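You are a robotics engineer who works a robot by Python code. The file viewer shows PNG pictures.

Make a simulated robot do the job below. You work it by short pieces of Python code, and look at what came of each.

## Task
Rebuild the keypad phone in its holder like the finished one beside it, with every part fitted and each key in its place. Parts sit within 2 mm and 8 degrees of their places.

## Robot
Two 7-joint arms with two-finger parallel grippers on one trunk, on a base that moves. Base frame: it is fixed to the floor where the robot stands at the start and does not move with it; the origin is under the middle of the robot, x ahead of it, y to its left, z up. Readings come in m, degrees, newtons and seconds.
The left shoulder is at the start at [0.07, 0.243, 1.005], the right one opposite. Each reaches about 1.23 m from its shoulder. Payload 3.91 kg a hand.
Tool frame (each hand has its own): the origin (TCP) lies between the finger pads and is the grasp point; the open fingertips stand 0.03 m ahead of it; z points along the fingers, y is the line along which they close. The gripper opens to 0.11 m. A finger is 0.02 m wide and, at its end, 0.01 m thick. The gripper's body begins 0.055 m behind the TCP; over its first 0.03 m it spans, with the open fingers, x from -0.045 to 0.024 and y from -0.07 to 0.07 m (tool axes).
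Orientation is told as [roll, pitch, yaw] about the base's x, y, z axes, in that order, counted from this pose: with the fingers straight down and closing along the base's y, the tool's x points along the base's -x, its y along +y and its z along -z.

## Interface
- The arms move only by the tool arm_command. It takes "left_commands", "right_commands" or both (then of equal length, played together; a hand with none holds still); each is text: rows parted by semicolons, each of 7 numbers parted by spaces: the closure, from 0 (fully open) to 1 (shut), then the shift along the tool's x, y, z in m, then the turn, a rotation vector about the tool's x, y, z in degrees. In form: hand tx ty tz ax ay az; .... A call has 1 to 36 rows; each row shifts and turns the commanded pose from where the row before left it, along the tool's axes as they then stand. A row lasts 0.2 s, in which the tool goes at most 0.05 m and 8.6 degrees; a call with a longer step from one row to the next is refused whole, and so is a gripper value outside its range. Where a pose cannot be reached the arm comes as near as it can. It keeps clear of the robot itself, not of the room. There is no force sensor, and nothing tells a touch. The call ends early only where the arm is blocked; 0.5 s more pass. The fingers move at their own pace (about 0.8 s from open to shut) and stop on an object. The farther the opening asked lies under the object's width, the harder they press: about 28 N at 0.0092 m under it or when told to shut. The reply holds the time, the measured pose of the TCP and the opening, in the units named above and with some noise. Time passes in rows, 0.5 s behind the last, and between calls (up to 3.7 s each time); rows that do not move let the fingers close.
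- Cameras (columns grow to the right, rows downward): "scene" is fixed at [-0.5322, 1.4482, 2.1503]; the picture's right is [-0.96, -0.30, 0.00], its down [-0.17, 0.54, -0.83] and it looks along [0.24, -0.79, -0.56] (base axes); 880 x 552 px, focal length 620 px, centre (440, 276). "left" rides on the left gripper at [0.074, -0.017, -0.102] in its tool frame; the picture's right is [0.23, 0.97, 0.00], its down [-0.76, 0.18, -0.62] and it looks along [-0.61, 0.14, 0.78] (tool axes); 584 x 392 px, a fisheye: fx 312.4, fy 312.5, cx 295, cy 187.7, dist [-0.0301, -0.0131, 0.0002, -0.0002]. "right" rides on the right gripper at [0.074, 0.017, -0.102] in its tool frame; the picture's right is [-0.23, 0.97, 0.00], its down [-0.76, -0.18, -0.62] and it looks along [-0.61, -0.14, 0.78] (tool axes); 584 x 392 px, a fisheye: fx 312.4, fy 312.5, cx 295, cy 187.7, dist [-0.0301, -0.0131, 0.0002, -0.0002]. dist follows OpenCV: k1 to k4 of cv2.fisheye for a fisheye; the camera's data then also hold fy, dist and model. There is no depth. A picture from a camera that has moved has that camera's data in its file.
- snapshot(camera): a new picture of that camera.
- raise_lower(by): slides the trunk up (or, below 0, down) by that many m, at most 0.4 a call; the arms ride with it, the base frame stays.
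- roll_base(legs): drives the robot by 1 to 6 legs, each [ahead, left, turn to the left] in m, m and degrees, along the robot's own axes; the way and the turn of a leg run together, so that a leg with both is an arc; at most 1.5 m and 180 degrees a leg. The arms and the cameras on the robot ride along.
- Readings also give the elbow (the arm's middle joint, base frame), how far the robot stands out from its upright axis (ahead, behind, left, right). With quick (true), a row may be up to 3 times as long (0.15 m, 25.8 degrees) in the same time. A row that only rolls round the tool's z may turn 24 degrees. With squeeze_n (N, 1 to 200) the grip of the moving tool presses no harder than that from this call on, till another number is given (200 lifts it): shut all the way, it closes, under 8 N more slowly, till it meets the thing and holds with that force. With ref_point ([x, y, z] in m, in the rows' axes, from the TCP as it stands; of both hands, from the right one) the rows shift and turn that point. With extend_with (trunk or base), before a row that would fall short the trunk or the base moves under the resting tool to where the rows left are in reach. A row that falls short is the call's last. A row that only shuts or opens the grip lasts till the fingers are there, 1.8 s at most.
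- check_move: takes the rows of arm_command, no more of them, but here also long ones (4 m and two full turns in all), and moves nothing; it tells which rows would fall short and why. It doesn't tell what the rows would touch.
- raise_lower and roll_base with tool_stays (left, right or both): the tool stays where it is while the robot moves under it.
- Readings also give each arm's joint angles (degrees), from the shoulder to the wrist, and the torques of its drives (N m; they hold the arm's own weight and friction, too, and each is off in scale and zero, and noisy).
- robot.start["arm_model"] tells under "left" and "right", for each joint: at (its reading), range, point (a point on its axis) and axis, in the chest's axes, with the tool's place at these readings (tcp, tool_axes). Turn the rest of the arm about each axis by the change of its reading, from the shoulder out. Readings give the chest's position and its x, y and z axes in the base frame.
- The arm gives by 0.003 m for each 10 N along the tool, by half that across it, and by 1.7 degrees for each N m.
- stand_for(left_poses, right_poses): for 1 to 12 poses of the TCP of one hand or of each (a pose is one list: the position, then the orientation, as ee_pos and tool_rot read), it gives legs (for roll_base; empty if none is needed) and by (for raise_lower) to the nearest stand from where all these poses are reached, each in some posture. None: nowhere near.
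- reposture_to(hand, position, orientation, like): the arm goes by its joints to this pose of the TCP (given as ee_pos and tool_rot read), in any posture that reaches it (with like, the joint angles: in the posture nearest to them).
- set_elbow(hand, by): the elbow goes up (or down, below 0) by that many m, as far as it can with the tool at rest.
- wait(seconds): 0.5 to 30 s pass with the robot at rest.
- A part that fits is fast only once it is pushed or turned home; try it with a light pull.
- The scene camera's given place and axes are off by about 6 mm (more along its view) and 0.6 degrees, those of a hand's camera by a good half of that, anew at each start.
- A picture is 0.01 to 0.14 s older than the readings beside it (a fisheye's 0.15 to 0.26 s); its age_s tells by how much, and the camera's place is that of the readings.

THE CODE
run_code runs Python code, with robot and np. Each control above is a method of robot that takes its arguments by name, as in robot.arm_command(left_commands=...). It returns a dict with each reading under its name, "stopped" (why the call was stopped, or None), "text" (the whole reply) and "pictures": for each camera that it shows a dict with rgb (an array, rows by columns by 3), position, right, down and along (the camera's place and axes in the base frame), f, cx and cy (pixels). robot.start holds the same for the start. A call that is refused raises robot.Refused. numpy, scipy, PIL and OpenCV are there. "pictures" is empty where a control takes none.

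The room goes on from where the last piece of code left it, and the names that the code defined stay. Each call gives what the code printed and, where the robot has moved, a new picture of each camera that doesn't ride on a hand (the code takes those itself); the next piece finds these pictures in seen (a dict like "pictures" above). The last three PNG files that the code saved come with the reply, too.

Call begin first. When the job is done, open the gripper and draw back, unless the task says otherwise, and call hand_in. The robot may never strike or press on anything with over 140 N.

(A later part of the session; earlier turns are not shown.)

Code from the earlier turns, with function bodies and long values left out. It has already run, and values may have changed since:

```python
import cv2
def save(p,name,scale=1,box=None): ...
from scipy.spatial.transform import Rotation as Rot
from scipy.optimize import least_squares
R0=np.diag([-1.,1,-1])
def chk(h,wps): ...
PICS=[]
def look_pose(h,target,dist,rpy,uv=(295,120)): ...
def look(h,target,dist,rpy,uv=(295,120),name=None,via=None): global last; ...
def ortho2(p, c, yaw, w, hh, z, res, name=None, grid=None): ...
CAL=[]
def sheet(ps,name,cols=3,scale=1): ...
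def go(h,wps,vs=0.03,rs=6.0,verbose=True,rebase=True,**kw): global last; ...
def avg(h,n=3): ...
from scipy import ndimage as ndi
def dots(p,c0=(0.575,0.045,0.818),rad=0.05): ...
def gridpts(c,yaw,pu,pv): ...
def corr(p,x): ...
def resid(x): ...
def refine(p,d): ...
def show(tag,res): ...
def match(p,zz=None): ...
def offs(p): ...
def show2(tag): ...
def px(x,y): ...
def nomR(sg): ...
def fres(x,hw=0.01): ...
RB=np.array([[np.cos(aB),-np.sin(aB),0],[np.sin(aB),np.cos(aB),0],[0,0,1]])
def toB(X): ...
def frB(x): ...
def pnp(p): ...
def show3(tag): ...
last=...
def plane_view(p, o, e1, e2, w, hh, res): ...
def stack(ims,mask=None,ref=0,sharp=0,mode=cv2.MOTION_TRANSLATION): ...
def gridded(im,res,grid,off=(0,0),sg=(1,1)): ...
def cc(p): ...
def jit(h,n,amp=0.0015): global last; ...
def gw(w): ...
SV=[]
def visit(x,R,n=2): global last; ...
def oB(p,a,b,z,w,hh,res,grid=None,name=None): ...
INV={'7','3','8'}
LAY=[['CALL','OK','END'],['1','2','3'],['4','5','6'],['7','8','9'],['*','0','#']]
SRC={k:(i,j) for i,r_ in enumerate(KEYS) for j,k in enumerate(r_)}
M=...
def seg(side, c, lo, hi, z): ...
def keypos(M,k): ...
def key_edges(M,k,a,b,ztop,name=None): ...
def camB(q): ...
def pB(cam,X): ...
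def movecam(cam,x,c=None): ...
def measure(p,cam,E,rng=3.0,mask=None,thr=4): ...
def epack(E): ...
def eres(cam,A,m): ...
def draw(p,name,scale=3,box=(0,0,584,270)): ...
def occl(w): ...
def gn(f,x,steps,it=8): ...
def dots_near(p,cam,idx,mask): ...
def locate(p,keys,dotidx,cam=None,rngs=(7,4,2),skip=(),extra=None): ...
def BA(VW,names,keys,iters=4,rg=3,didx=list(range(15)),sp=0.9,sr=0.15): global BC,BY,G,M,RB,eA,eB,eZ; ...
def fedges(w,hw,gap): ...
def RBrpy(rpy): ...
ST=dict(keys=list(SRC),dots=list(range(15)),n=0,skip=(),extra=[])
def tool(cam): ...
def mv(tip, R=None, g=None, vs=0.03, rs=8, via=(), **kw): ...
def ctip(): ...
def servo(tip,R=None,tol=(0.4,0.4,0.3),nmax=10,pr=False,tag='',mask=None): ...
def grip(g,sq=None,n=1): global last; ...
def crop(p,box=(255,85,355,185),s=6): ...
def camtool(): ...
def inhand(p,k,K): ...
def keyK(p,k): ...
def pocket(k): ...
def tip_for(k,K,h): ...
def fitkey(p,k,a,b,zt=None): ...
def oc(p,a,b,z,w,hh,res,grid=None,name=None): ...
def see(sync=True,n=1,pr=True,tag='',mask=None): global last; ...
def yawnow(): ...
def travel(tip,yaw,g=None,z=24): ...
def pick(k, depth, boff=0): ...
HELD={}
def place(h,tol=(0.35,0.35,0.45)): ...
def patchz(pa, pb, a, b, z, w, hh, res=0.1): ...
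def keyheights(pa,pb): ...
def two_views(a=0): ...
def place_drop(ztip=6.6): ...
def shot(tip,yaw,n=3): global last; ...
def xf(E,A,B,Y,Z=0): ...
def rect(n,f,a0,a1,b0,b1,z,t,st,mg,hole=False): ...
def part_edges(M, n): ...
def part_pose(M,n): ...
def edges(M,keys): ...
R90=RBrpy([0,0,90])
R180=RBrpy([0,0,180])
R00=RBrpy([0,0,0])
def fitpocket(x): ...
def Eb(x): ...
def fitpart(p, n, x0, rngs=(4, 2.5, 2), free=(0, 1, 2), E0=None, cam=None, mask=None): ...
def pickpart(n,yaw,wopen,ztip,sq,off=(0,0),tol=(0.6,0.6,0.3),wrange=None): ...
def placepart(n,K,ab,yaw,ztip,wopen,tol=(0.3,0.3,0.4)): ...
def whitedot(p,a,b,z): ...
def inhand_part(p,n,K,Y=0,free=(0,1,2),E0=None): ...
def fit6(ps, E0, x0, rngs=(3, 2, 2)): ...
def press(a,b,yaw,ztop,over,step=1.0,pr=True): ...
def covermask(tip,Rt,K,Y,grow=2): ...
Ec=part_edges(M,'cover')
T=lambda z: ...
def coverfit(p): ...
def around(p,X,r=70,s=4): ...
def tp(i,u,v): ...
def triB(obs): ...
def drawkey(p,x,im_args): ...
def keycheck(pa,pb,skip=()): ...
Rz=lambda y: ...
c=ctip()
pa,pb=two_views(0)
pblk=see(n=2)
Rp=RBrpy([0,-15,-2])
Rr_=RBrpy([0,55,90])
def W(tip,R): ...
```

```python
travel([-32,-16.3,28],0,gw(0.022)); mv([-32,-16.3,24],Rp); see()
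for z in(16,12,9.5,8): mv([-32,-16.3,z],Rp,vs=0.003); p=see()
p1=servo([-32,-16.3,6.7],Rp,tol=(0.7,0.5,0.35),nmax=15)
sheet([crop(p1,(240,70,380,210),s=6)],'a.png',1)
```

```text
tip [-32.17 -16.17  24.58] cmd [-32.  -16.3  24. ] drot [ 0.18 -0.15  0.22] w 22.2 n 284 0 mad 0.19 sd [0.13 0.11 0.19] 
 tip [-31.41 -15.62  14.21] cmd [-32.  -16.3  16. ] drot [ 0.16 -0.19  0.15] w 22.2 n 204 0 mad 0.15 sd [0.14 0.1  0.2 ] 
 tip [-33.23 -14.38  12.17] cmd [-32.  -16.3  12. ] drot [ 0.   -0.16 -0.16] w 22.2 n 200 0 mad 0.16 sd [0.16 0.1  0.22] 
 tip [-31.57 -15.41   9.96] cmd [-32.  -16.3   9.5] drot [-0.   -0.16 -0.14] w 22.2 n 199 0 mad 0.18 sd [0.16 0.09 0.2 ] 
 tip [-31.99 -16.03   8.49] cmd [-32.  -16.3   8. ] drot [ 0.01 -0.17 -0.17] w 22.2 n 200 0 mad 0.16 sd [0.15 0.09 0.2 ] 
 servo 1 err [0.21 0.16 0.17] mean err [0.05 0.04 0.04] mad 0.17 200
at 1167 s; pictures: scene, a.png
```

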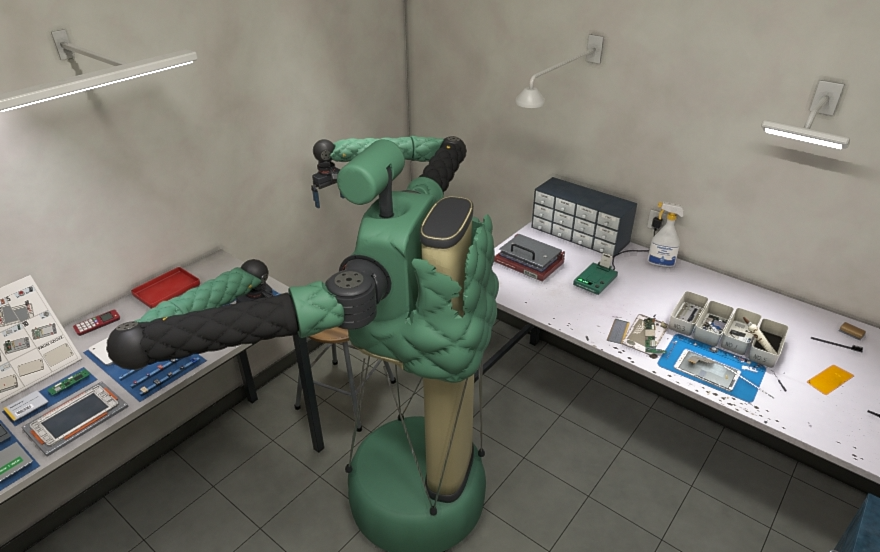

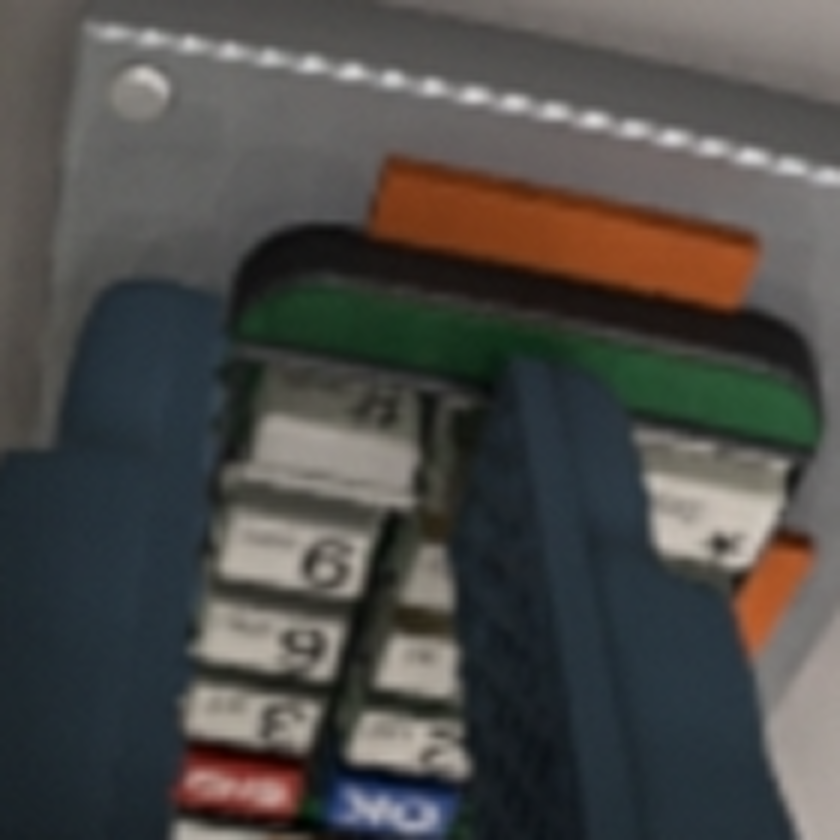

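```python
print(grip(1.0,5)); p2=see(); c=ctip()
mv([c[0],c[1],11],Rp,vs=0.001); p3=see(); mv([c[0],c[1],30],Rp,vs=0.005); p4=see()
sheet([crop(p,(240,70,380,210),s=4) for p in(p2,p3,p4)],'a.png')
```

```text
0.0146
 tip [-31.5  -16.2    6.61] cmd [-31.95 -16.26   6.74] drot [-0.27 -0.05 -0.16] w 14.6 n 203 0 mad 0.15 sd [0.14 0.09 0.17] 
 tip [-31.19 -16.57  10.46] cmd [-31.83 -16.25  11.  ] drot [-0.27 -0.07 -0.14] w 14.6 n 206 0 mad 0.13 sd [0.13 0.09 0.17] 
 tip [-31.63 -17.22  29.52] cmd [-31.83 -16.25  30.  ] drot [-0.34 -0.02 -0.13] w 14.6 n 294 0 mad 0.17 sd [0.12 0.11 0.18]
at 1172 s; pictures: scene, a.png
```

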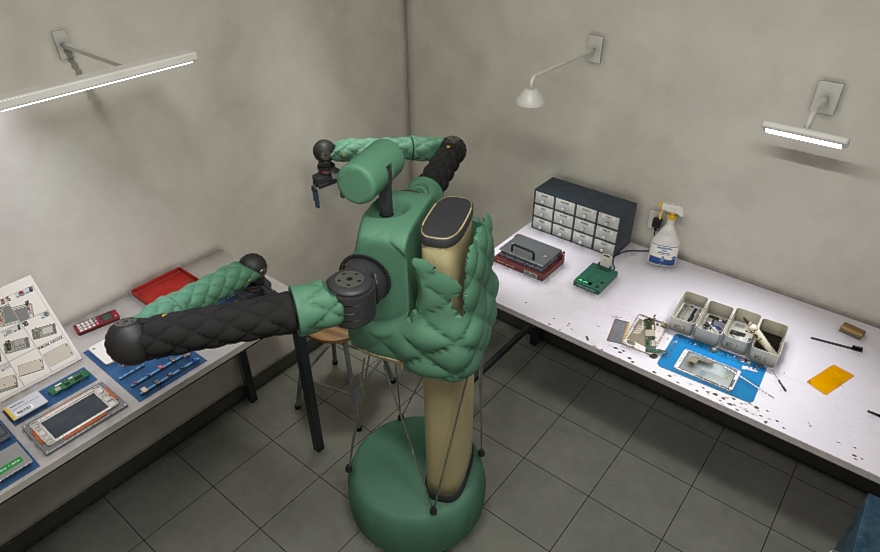

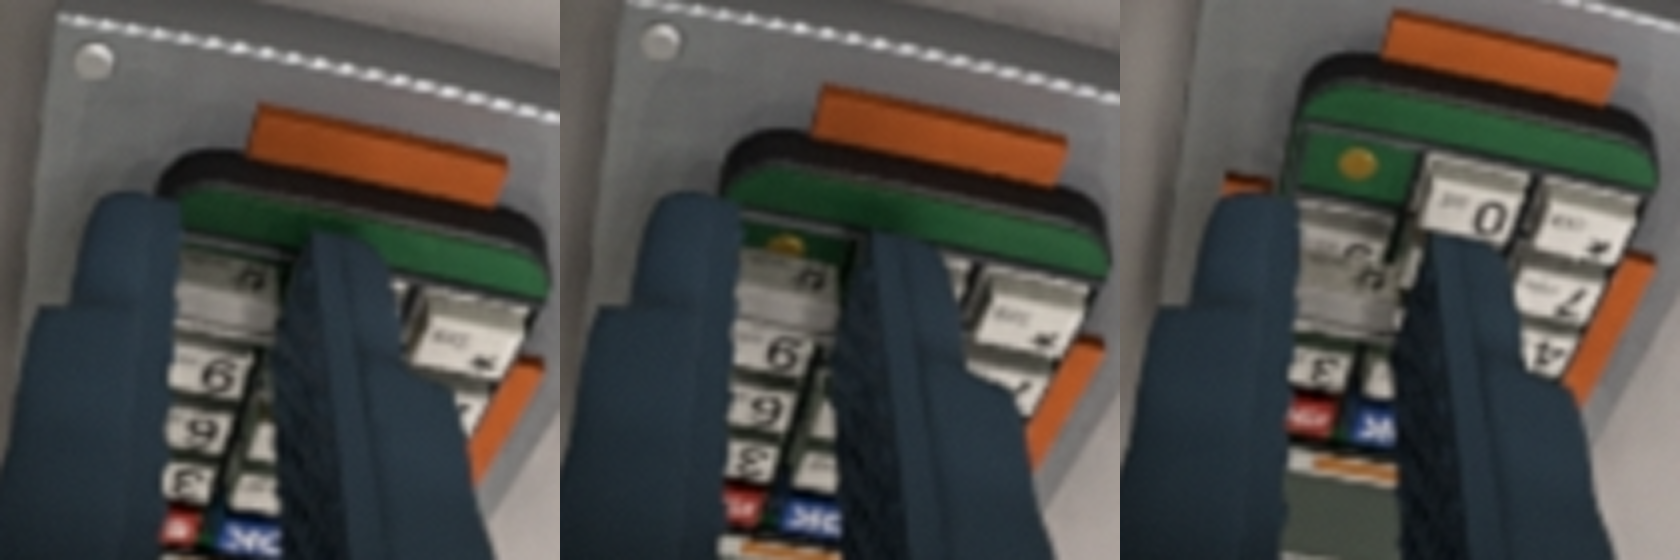

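```python
mv([168.3,13.5,40],Rr_,via=[([-20,-10,42],Rp),([168,30,45],R90)]); see()
for z in(20,10,5): mv([168.3,13.5,z],Rr_,vs=0.004); p=see()
p1=servo([168.3,13.5,1.6],Rr_,tol=(1,1,0.5))
save(p1,'a.png',2)
```

```text
tip [167.61  13.04  40.92] cmd [168.3  13.5  40. ] drot [-0.13 -0.09 -0.21] w 14.6 n 488 0 mad 0.15 sd [0.07 0.1  0.15] 
 tip [167.85  13.    18.85] cmd [168.3  13.5  20. ] drot [0.05 0.01 0.27] w 14.6 n 473 0 mad 0.12 sd [0.06 0.06 0.12] 
 tip [169.2   13.72   9.55] cmd [168.3  13.5  10. ] drot [0.1  0.04 0.25] w 14.6 n 439 0 mad 0.10 sd [0.05 0.06 0.12] 
 tip [168.11  14.06   4.46] cmd [168.3  13.5   5. ] drot [0.12 0.05 0.23] w 14.6 n 429 0 mad 0.11 sd [0.05 0.05 0.11] 
 servo 1 err [0.3  0.36 0.14] mean err [0.08 0.09 0.03] mad 0.11 425
at 1183 s; pictures: scene, a.png
```

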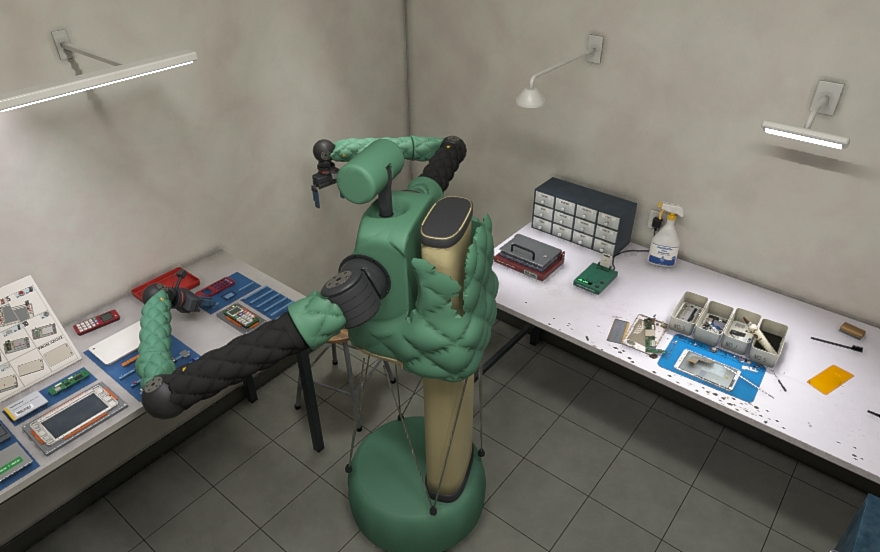

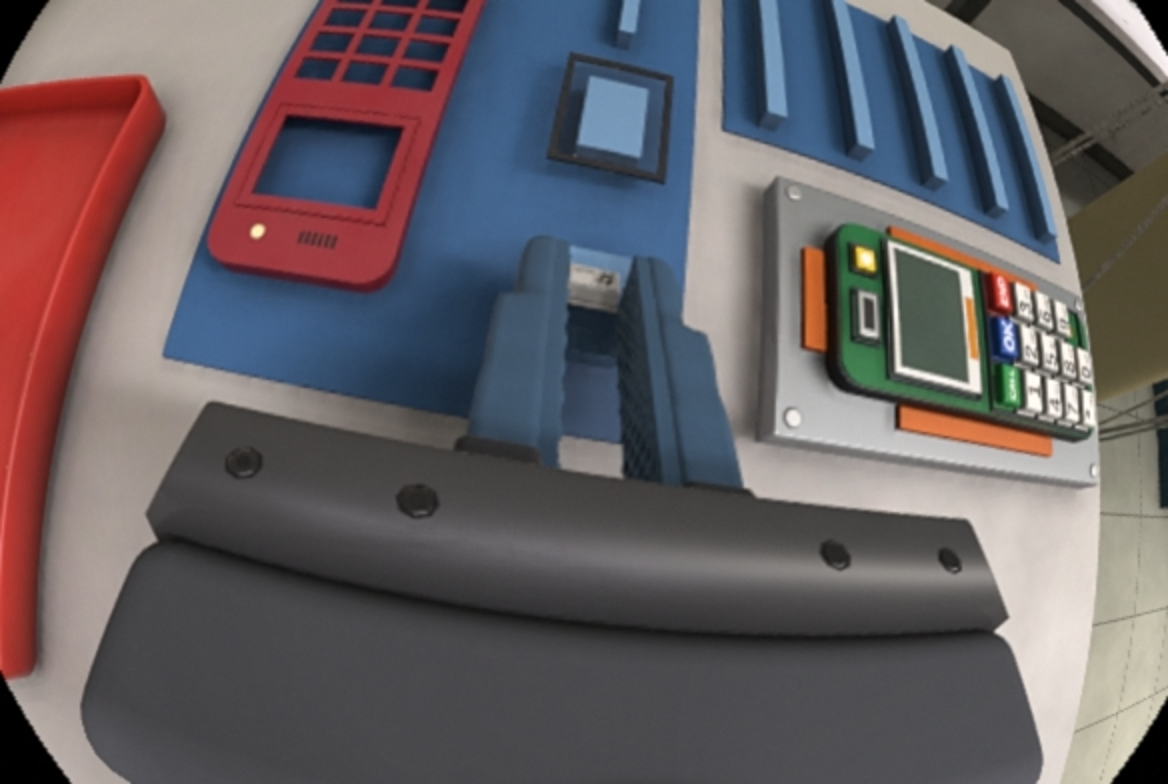

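```python
print(last['left_elbow'])
grip(gw(0.023)); p2=see(); c=ctip(); mv([c[0],c[1],35],Rr_,vs=0.005)
mv([168,40,35],R90); print(last['left_elbow'],last['left_joint angles'])
travel([168,45,18],90,0.0); q1=see(n=3)
travel([140,15,18],180); q2=see(n=3)
sheet([oc(q,168,15,-2.7,40,30,0.05,5) for q in(q1,q2)],'a.png',2); print(last['left_elbow'])
```

```text
[0.4805, 0.5435, 0.9651]
 tip [168.32  13.58   1.31] cmd [168.38  13.59   1.63] drot [ 0.18  0.16 -0.22] w 22.3 n 420 0 mad 0.10 sd [0.05 0.05 0.11] 
[0.5567, 0.4821, 1.1373] [88.9, 30.1, -96.2, 102.3, -92.7, 83.4, -40.0]
 tip [169.26  45.25  17.4 ] cmd [168.  45.  18.] drot [0.21 0.3  0.15] w 109.6 n 142 0 mad 0.10 sd [0.1  0.11 0.13] 
 tip [139.81  14.17  17.42] cmd [140.  15.  18.] drot [-0.02  0.08 -0.31] w 109.6 n 286 0 mad 0.15 sd [0.09 0.07 0.2 ] 
[0.5552, 0.4801, 1.123]
at 1193 s; pictures: scene, a.png
```

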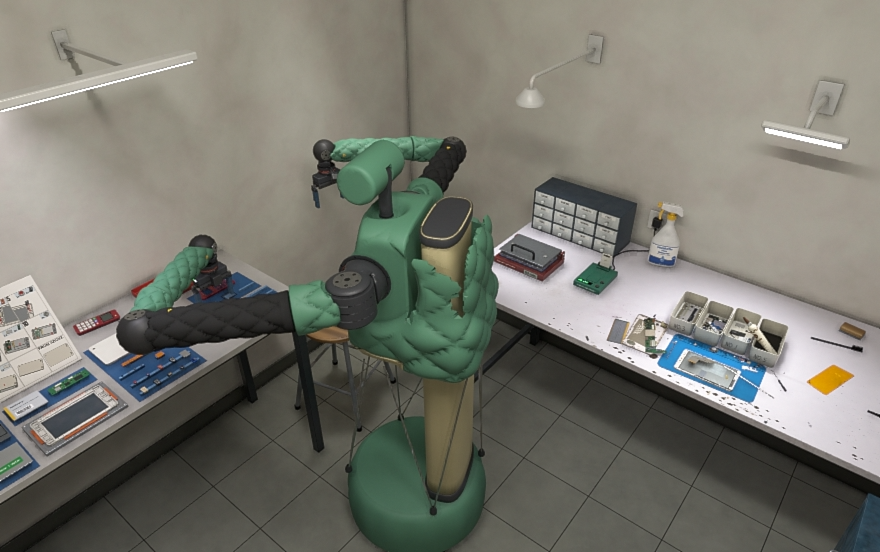

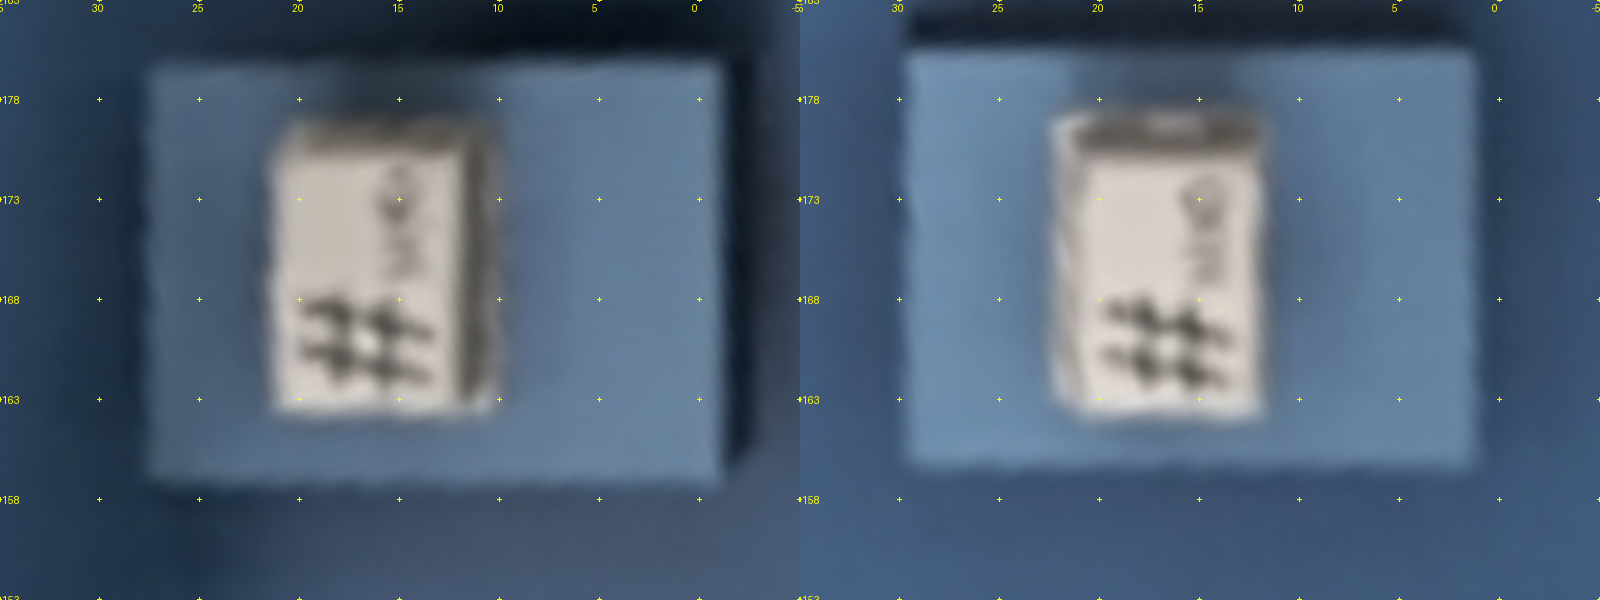

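```python
def dotB(p,a,b):
    im=oc(p,a,b,0.1,9,9,0.05).astype(float); sc=im[...,0]-im[...,2]; lo,hi=np.percentile(sc,30),np.percentile(sc,90)
    cy,cx=ndi.center_of_mass(np.clip((sc-lo)/(hi-lo)-0.3,0,0.4)); return np.array([a-(cy-89.5)*0.05,b-(cx-89.5)*0.05])
Ek=[(n,sd,'key',cs,st) for n,sd,f,cs,st in key_edges(M,'#',0,0,0)]
xk=fit6([q1,q2],Ek,[168.7,16.45,-3.4,0,0,90])
travel([-26,22,16],90); q3=see(n=3); d=dotB(q3,-26,-17); print('dot',d)
ref=[p for p in PICS if 'tip' in p and abs(p['tip'][0]+26)<2 and abs(p['tip'][1]-38)<4][0]; r2=dict(ref); locate(r2,[],[],skip=ST['skip']); print('dot earlier',dotB(r2,-26,-17))
```

```text
pose [168.87  16.83  -2.98  -1.27   3.41  89.66] mad 0.16 44
 tip [-26.63  22.75  17.1 ] cmd [-26.  22.  16.] drot [ 0.05  0.04 -0.04] w 109.6 n 111 0 mad 0.06 sd [0.07 0.1  0.18] 
dot [-26.1677 -16.5914]
dot earlier [-26.2006 -16.7749]
at 1197 s; pictures: scene
```

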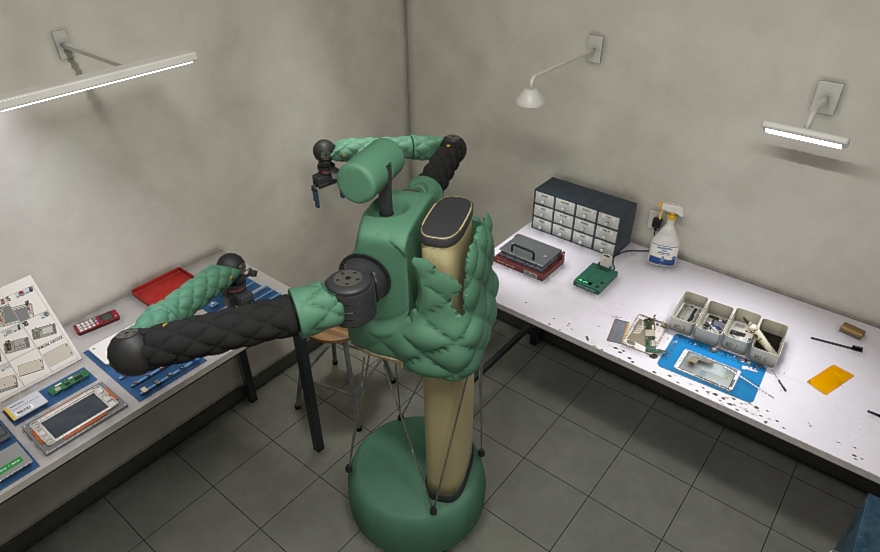

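```python
k='#'; a,b=168.75,16.6; R=R180
travel([a,b,12],180,gw(0.017)); see(pr=False); mv([a,b,2],R,vs=0.01); see(pr=False); mv([a,b,-1.5],R,vs=0.005); see(pr=False)
p1=servo([a,b,-5.3],R,tol=(0.8,0.8,0.35),tag='pick')
w=grip(1.0,5); p2=see(); K=(np.array([a,b,-3.45])-p2['tip'])@p2['Rt']; K[1]=0
c=ctip(); mv([c[0],c[1],-2],R,vs=0.002); mv([c[0],c[1],12],R,vs=0.01); p3=see()
print(K,inhand(p1,k,(np.array([a,b,-3.45])-p1['tip'])@p1['Rt']),inhand(p2,k,K),inhand(p3,k,K))
HELD.update(k=k,K=K,ps=[p1,p2,p3]); sheet([crop(p,s=5) for p in(p1,p2,p3)],'a.png')
```

```text
pick servo 3 err [0.32 0.62 0.04] mean err [0.08 0.16 0.01] mad 0.10 260
 tip [169.15  17.06  -5.64] cmd [168.83  16.76  -5.29] drot [-0.21  0.08  0.11] w 8.3 n 255 0 mad 0.08 sd [0.13 0.07 0.18] 
 tip [167.91  16.97  11.52] cmd [168.91  16.83  12.  ] drot [-0.22  0.07  0.14] w 8.3 n 270 0 mad 0.08 sd [0.12 0.06 0.19] 
[-0.4038  0.     -2.193 ] [-0.1  -0.46] [-0.67 -1.03] [-0.43 -0.5 ]
at 1211 s; pictures: scene, a.png
```

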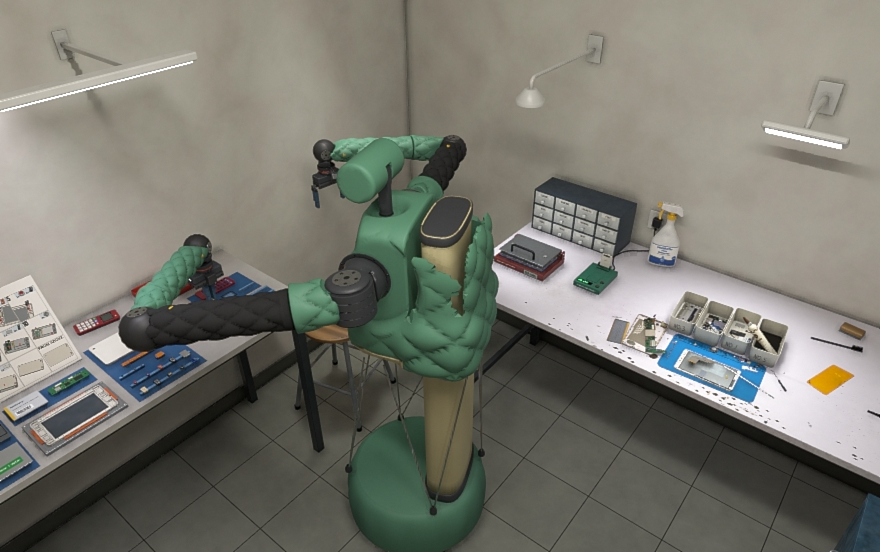

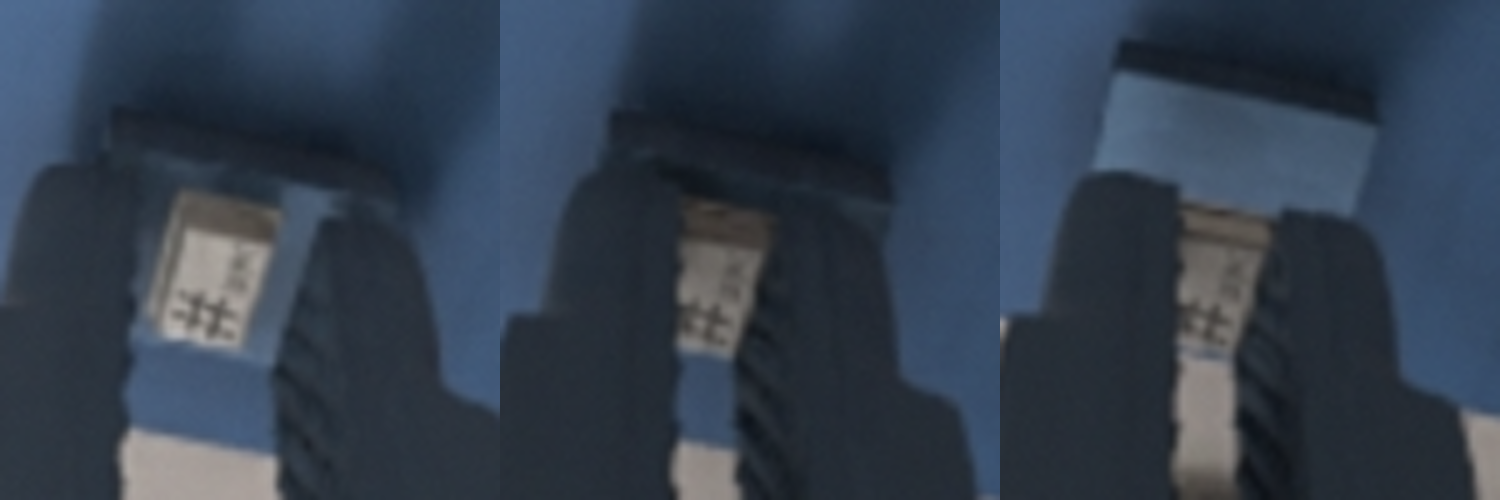

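```python
HELD['K']=K+np.array([-0.25,0,0]); im=place_drop(6.7)
pa,pb=two_views(0); keycheck(pa,pb)
pc,pd=two_views(60)
fit6([pc,pd],part_edges(M,'disp')[:4],[59.15,0,3.2,0,0,0]); print('led',patchz(pc,pd,87.7,-13.1,3.4,5.5,5.5),whitedot(pc,87.7,-13.1,3.2),'ear',patchz(pc,pd,87.8,6,3.4,12,6),fitpart(pc,'ear',[87.8,6,0,3.1],E0=part_edges(M,'ear')[:4]))
sheet([oc(pa,0,0,6.2,64,84,0.1,5),oc(pb,0,0,6.2,64,84,0.1,5),oc(pc,62,0,3.1,64,84,0.1,5)],'a.png',3,0.9)
def bodyfit(ps):
    E0=rect('body','nng',-67.8,67.8,-27,27,0,0,3,12); x=np.array([28.1,-0.2,0.])
    for it in range(3):
        ms=[measure(p,p['cam'],xf(E0,*x),2,thr=2) for p in ps]
        so=least_squares(lambda x:np.concatenate([eres(p['cam'],epack(xf(E0,*x)),m) for p,m in zip(ps,ms) if len(m)]),x+1e-3,loss='cauchy',f_scale=0.3); x=so.x
    return x.round(2),len(so.fun)
print('body now',bodyfit([pa,pb,pc,pd]),'at the start',bodyfit(CAL[4:]))
```

```text
place # servo 12 err [0.15 0.22 0.26] mean err [0.04 0.06 0.06] mad 0.11 203
 in hand [-0.26  1.46]
 released at [-0.1  -0.06 -0.  ]
 key # at [-0.04  0.39 -0.34]
 tip [-3.35 -0.67 21.78] cmd [-3. -0. 22.] drot [-0.11  0.3  -0.24] w 110.0 n 215 0 mad 0.10 sd [0.08 0.08 0.12] 
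 tip [ 3.05  0.63 21.74] cmd [ 3.  0. 22.] drot [ 0.02  0.39 -0.22] w 110.0 n 242 0 mad 0.12 sd [0.07 0.07 0.13] 
{'CALL': (6.3, 0.94), 'OK': (6.3, 0.97), 'END': (6.3, 0.94), '1': (6.3, 0.98), '2': (6.3, 0.93), '3': (6.3, 0.95), '4': (6.3, 0.92), '5': (6.3, 0.92), '6': (6.3, 0.96), '7': (6.3, 0.93), '8': (6.4, 0.88), '9': (6.3, 0.97), '*': (6.4, 0.94), '0': (6.3, 0.82), '#': (6.1, 0.95)}
 tip [60.61  0.75 22.22] cmd [63. -0. 22.] drot [-0.33 -0.09  0.26] w 110.0 n 196 0 mad 0.08 sd [0.07 0.06 0.1 ] 
 tip [58.79 -1.31 22.46] cmd [57. -0. 22.] drot [0.35 0.21 0.04] w 110.0 n 247 0 mad 0.11 sd [0.06 0.06 0.07] 
pose [58.93 -0.26  3.1   0.16  0.09 -0.18] mad 0.16 132
led (3.0, 0.92) [ 87.431  -12.6738   3.2   ] ear (3.0, 0.98) (array([87.4388,  5.6197, -0.1741,  3.1   ]), 0.09307521760840298, 20)
body now (array([27.97,  0.27, -0.39]), 344) at the start (array([28.08,  0.25, -0.43]), 733)
at 1251 s; pictures: scene, a.png
```

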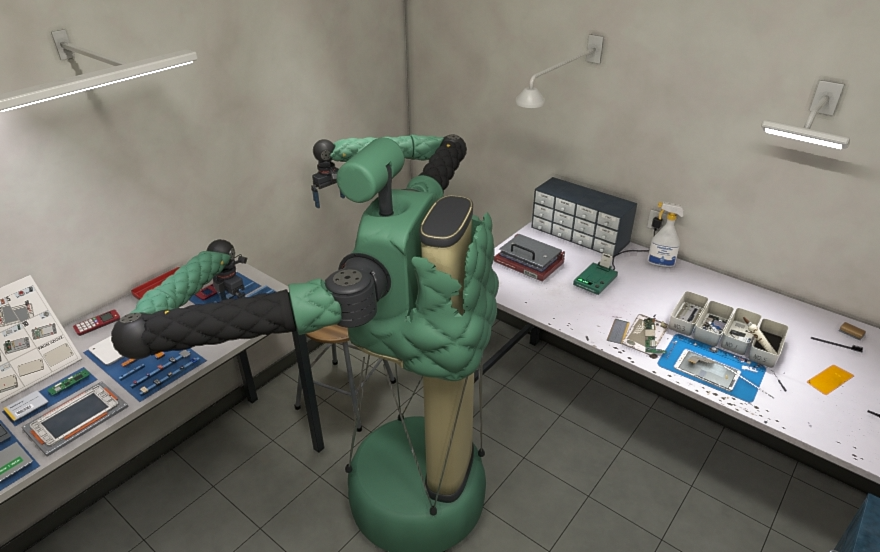

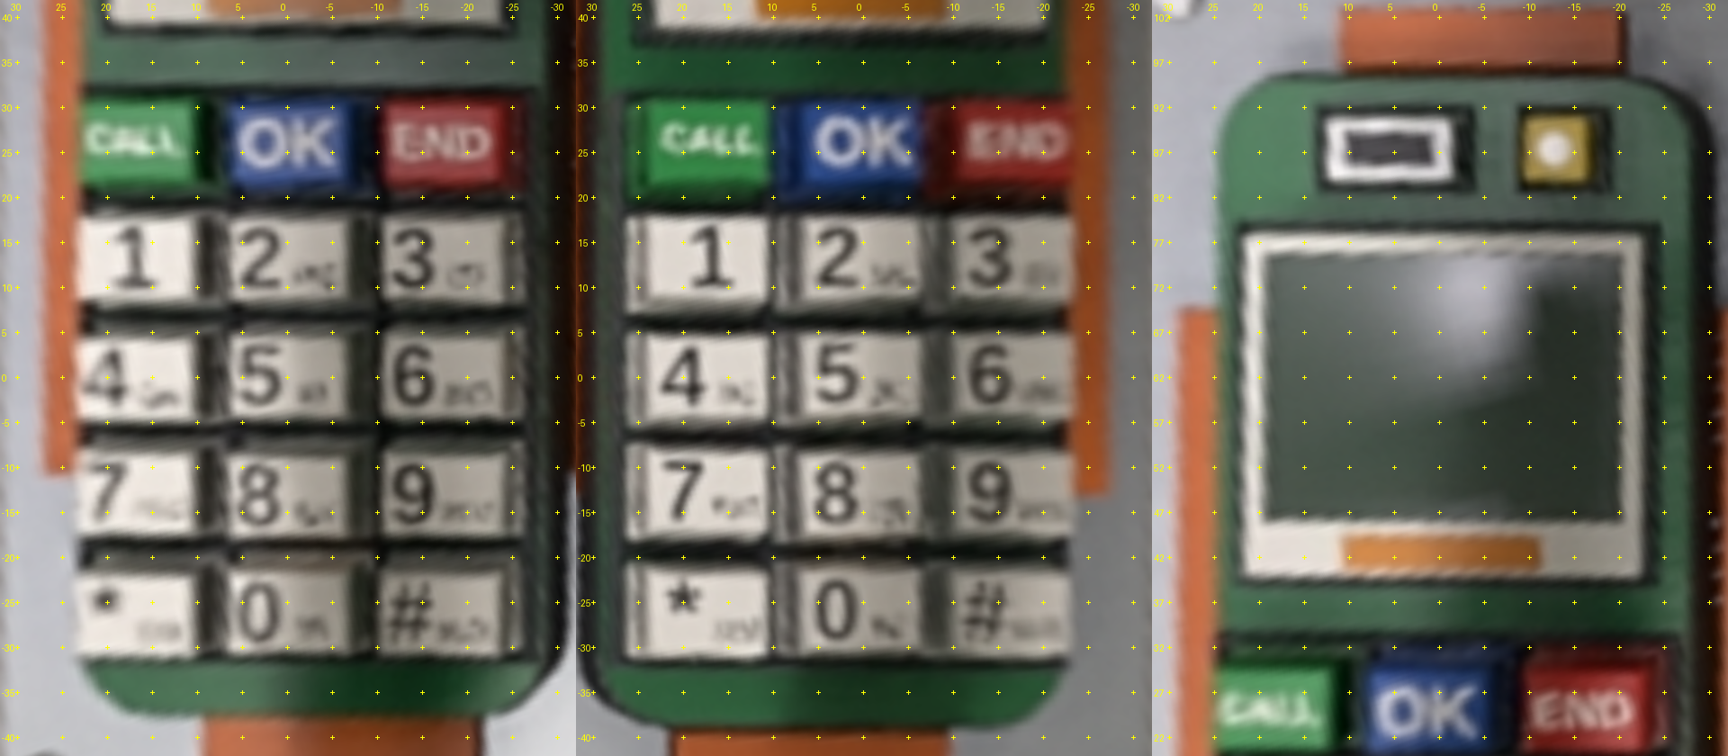

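```python
def gray(im): return cv2.cvtColor(im,cv2.COLOR_RGB2GRAY).astype(np.float32)
TPL={}
for k in SRC:
    a,b=keypos(M,k); ims=[]
    for p in SV:
        uv=pB(p['cam'],np.array([[a+sa*5,b+sb*7,-2.7] for sa in(-1,1) for sb in(-1,1)]))
        if (uv.min(0)>5).all() and uv[:,0].max()<578 and uv[:,1].max()<260 and not occl(p['w'])[uv[:,1].astype(int),uv[:,0].astype(int)].any() and np.linalg.norm(p['cam'][0][:2]-[a,b])<110:
            g_=gray(oc(p,a,b,-2.7,11.6,7.6,0.1)); ims.append((g_-g_.mean())/g_.std())
    t_=np.mean(ims,0); TPL[k]=np.ascontiguousarray(t_[::-1,::-1] if k in INV else t_).astype(np.float32)
def keyoffs(ps,z=6.2):
    out={}
    for r_ in LAY:
        for k in r_:
            a,b=pocket(k); o=[]
            for p in ps:
                g_=gray(oc(p,a,b,z,15.6,11.6,0.1)); cm=cv2.matchTemplate(g_,TPL[k],cv2.TM_CCOEFF_NORMED); j,i=np.unravel_index(cm.argmax(),cm.shape); o.append((-(j-20)*0.1,-(i-20)*0.1,cm.max()))
            out[k]=np.mean(o,0)
        print('   '.join('%4s %5.2f %5.2f (%.2f)'%(k,*out[k]) for k in r_))
    v=np.array(list(out.values())); print('mean',v.mean(0).round(2),'min',v.min(0).round(2),'max',v.max(0).round(2)); return out
KO=keyoffs([pa,pb])
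M['cA'],M['cB']=249.6,-47.4; ST['keys'].append('cover')
K=pickpart('cover',90,0.068,-12.3,12,tol=(0.6,0.8,0.5)); p1,p2=HELD['ps']
CM=covermask(p2['tip'],p2['Rt'],K,90)
c=ctip(); mv([c[0],c[1],-6],R90,vs=0.002); mv([c[0],c[1],24],R90,vs=0.01); p3=see(mask=CM)
for p in(p1,p2,p3):
    X=p['tip']+p['Rt']@K; x=fit6([p],Ec,[X[0],X[1],X[2],0,0,90]); print('K',((x[:3]-p['tip'])@p['Rt']).round(2),'rel rot',Rot.from_matrix(p['Rt'].T@Rot.from_euler('xyz',x[3:],degrees=True).as_matrix()@R0).as_rotvec(degrees=True).round(2))
```

```text
CALL  0.65  0.10 (0.96)     OK  0.05  0.05 (0.98)    END  0.20 -0.05 (0.97)
   1  0.30  0.15 (0.99)      2  0.45  0.05 (0.88)      3  0.25 -0.05 (0.98)
   4  0.10  0.10 (0.96)      5  0.30  0.05 (0.83)      6  0.30  0.05 (0.97)
   7  0.45  0.10 (0.96)      8  0.00 -0.05 (0.79)      9  0.10  0.05 (0.92)
   * -0.20  0.20 (0.98)      0  0.05  0.15 (0.78)      # -0.20  0.40 (0.84)
mean [0.19 0.09 0.92] min [-0.2  -0.05  0.78] max [0.65 0.4  0.99]
pick cover servo 2 err [ 0.42 -0.04 -0.27] mean err [ 0.1  -0.01 -0.07] mad 0.21 631
 tip [249.7  -47.32 -12.33] cmd [249.7  -47.41 -12.37] drot [ 0.13 -0.06  0.11] w 57.3 n 288 0 mad 0.24 sd [0.18 0.16 0.32] 
 part at [249.64 -46.76  90.54  -7.38] 0.22 334 was [249.6  -47.4   89.98  -7.38]
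 K [-0.57  0.06 -4.95]
 tip [249.75 -46.06  23.98] cmd [249.7  -47.39  24.  ] drot [0.14 0.05 0.1 ] w 57.3 n 356 0 mad 0.21 sd [0.12 0.16 0.32] 
pose [249.62 -47.46  -7.22  -0.07   0.19  89.98] mad 0.18 348
K [ 0.04  0.4  -5.35] rel rot [ 0.11 -0.02  0.1 ]
pose [249.75 -47.02  -6.79   0.06   0.3   90.55] mad 0.19 333
K [-0.31 -0.04 -5.54] rel rot [-0.06  0.41 -0.43]
pose [249.8  -45.72  29.42   0.57   0.31  90.56] mad 0.24 333
K [-0.35 -0.04 -5.44] rel rot [-0.48  0.42 -0.45]
at 1265 s; pictures: scene
```

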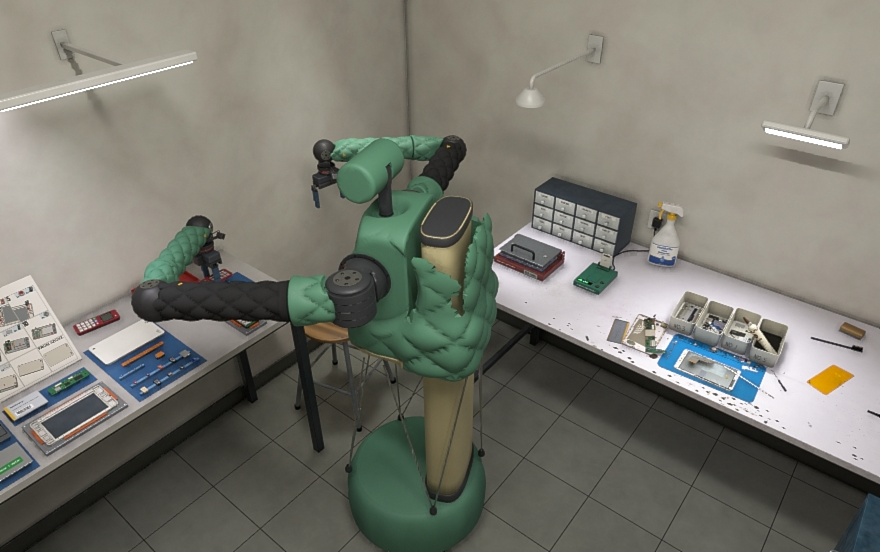

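```python
K=np.array([-0.35,-0.04,-5.35]); R=RBrpy([0,0,-0.45]); t=np.r_[28.15,0.08,0]-(RB.T@R)@K; T=lambda z:np.r_[t[:2],z]
travel(T(22),-0.45,z=26); see(mask=CM)
for z in(14,10,7): mv(T(z),R,vs=0.004); p=see(mask=CM); coverfit(p)
p=servo(T(4.5),R,tol=(0.4,0.4,0.6),mask=CM,pr=True); coverfit(p)
save(p,'b.png',5,(180,0,440,220))
```

```text
tip [26.49  0.77 23.22] cmd [27.8   0.12 22.  ] drot [ 0.   -0.19 -0.12] w 57.3 n 200 0 mad 0.08 sd [0.16 0.08 0.31] 
 tip [27.33  0.1  14.21] cmd [27.8   0.12 14.  ] drot [ 0.01 -0.23 -0.13] w 57.3 n 186 0 mad 0.07 sd [0.16 0.07 0.29] 
pose [27.76  0.11 19.36  0.3   0.07 -0.06] mad 0.29 268
   K [-0.45  0.03 -5.15]
 tip [28.41 -0.54  9.9 ] cmd [27.8   0.12 10.  ] drot [ 0.   -0.25 -0.13] w 57.3 n 167 0 mad 0.08 sd [0.17 0.07 0.29] 
pose [28.94 -0.53 14.78  0.31 -0.19 -0.1 ] mad 0.27 284
   K [-0.55  0.03 -4.88]
 tip [27.85  0.74  6.83] cmd [27.8   0.12  7.  ] drot [ 0.   -0.26 -0.12] w 57.3 n 170 0 mad 0.06 sd [0.14 0.07 0.29] 
pose [28.22  0.72 12.06  0.31  0.11 -0.04] mad 0.26 273
   K [-0.39 -0.01 -5.22]
 tip [27.45  0.24  3.7 ] cmd [27.8   0.12  4.5 ] drot [-0.02 -0.29 -0.1 ] w 57.3 n 162 0 mad 0.06 sd [0.15 0.07 0.29] 
 tip [28.1  -0.22  3.83] cmd [27.8   0.12  4.5 ] drot [-0.04 -0.29 -0.1 ] w 57.3 n 166 0 mad 0.07 sd [0.15 0.06 0.27] 
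 tip [28.44 -0.21  4.97] cmd [27.8   0.12  4.5 ] drot [-0.03 -0.3  -0.08] w 57.3 n 168 0 mad 0.08 sd [0.15 0.06 0.28] 
 tip [28.47  0.23  4.46] cmd [27.8   0.12  4.5 ] drot [-0.09  0.24 -0.11] w 57.3 n 168 0 mad 0.07 sd [0.15 0.07 0.28] 
 tip [28.1  -0.32  4.86] cmd [27.8   0.12  4.5 ] drot [-0.12  0.23 -0.11] w 57.3 n 168 0 mad 0.06 sd [0.16 0.07 0.27] 
 tip [27.03 -0.08  5.42] cmd [27.8   0.12  4.5 ] drot [-0.08  0.22 -0.12] w 57.3 n 163 0 mad 0.06 sd [0.16 0.07 0.3 ] 
 tip [26.78 -0.34  4.09] cmd [27.8   0.12  4.5 ] drot [-0.07  0.28 -0.1 ] w 57.3 n 156 0 mad 0.06 sd [0.16 0.07 0.32] 
 tip [28.03  0.42  4.06] cmd [27.8   0.12  4.5 ] drot [0.05 0.05 0.27] w 57.3 n 170 0 mad 0.07 sd [0.15 0.06 0.26] 
 servo 8 err [ 0.23  0.29 -0.44] mean err [ 0.06  0.07 -0.11] mad 0.07 170
pose [28.23  0.39  9.75  0.07  0.67  0.31] mad 0.35 280
   K [-0.19 -0.03 -5.69]
at 1282 s; pictures: scene, b.png
```

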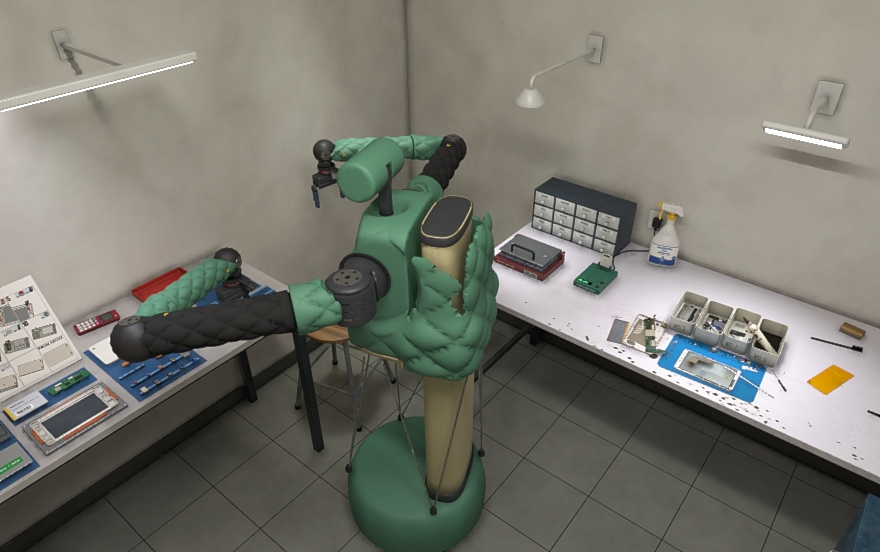

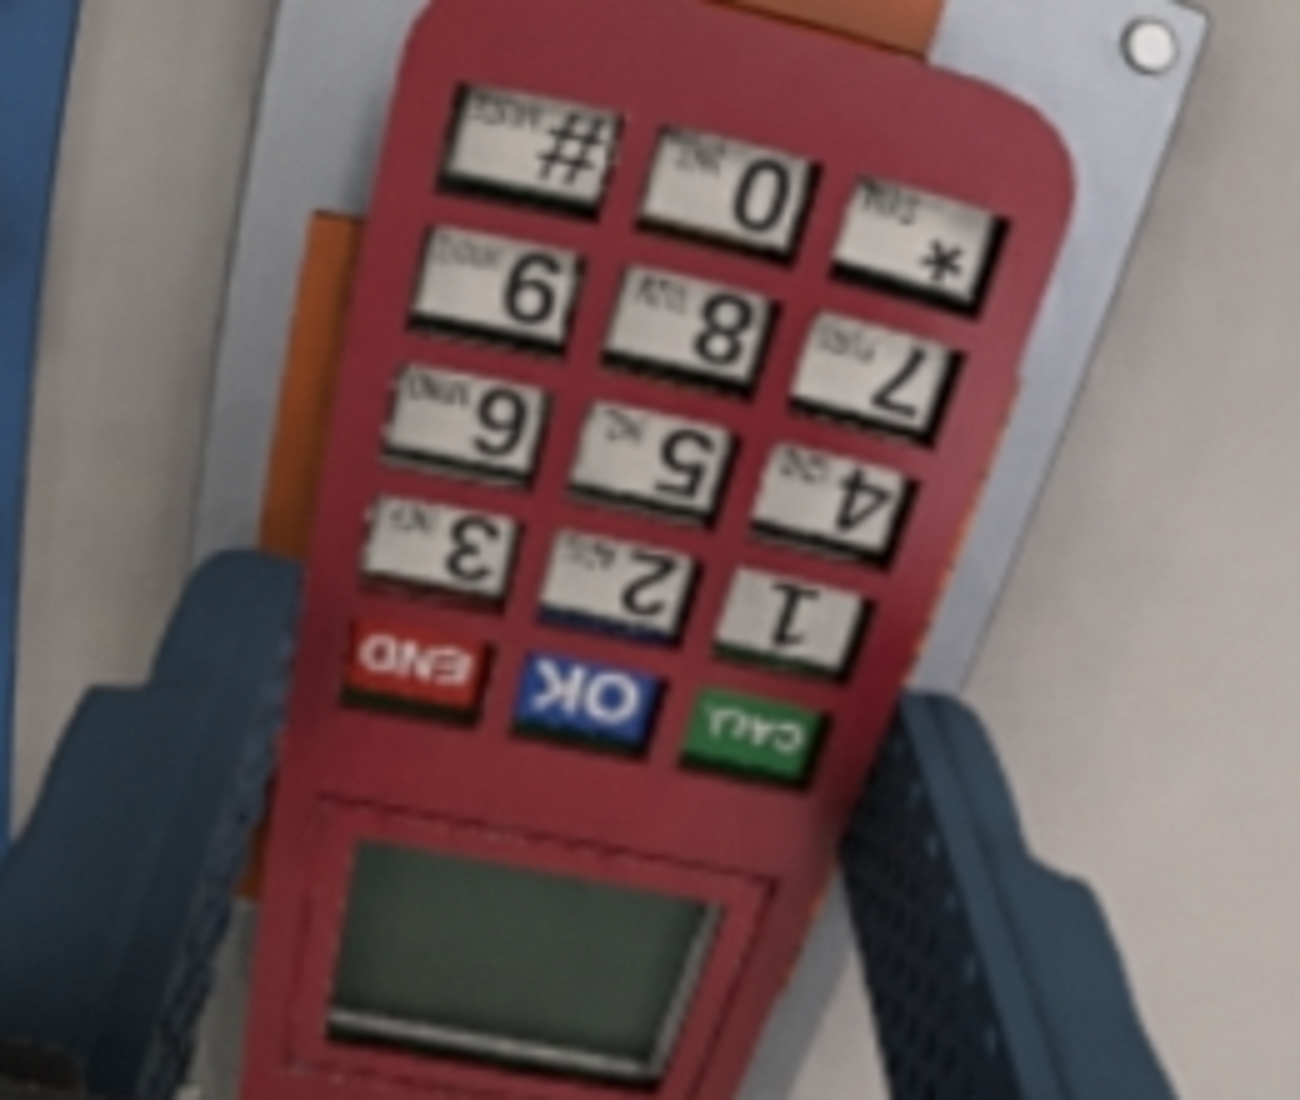

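```python
p=servo(T(3.0),R,tol=(0.3,0.3,0.6),mask=CM,nmax=15); coverfit(p); ps=[p]
for z in(1.8,0.9,0.1):
    mv(T(z),R,vs=0.001); p=see(mask=CM,sync=False); x=coverfit(p); ps.append(p); print('   tq',last['left_joint torques'])
    if p['tip'][2]-z>1.1 or abs(x[4])>1.5: break
sheet([crop(q,(215,0,425,225),s=2.7) for q in ps[-3:]],'a.png')
```

```text
servo 3 err [-0.13  0.15 -0.28] mean err [-0.03  0.04 -0.07] mad 0.06 161
pose [27.94  0.28  8.4   0.33  0.48  0.29] mad 0.37 278
   K [-0.26  0.01 -5.68]
 tip [27.5  -0.01  1.02] cmd [27.8   0.12  1.8 ] drot [0.01 0.05 0.25] w 57.3 n 162 0 mad 0.07 sd [0.13 0.06 0.21] 
pose [27.65 -0.04  7.42 -0.05  0.85  0.26] mad 0.38 272
   K [-0.14 -0.03 -6.4 ]
   tq [41.82, 1.79, 18.09, 4.46, -0.15, 0.31, 0.18]
 tip [27.57 -0.26 -0.15] cmd [27.8   0.12  0.9 ] drot [-0.09 -0.03  0.26] w 57.3 n 172 0 mad 0.08 sd [0.12 0.05 0.15] 
pose [27.65 -0.38  5.91  1.68  0.19  0.32] mad 0.51 264
   K [-0.08 -0.13 -6.05]
   tq [41.06, 1.68, 16.01, 3.09, -0.43, 0.28, 0.14]
 tip [27.62 -0.31 -0.18] cmd [27.8   0.12  0.1 ] drot [-0.06 -0.05  0.26] w 57.3 n 172 0 mad 0.08 sd [0.12 0.05 0.15] 
pose [27.72 -0.46  5.94  2.12  0.19  0.29] mad 0.54 265
   K [-0.11 -0.15 -6.12]
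   tq [39.59, 1.47, 13.84, 4.33, -0.14, 0.05, 0.11]
at 1289 s; pictures: scene, a.png
```

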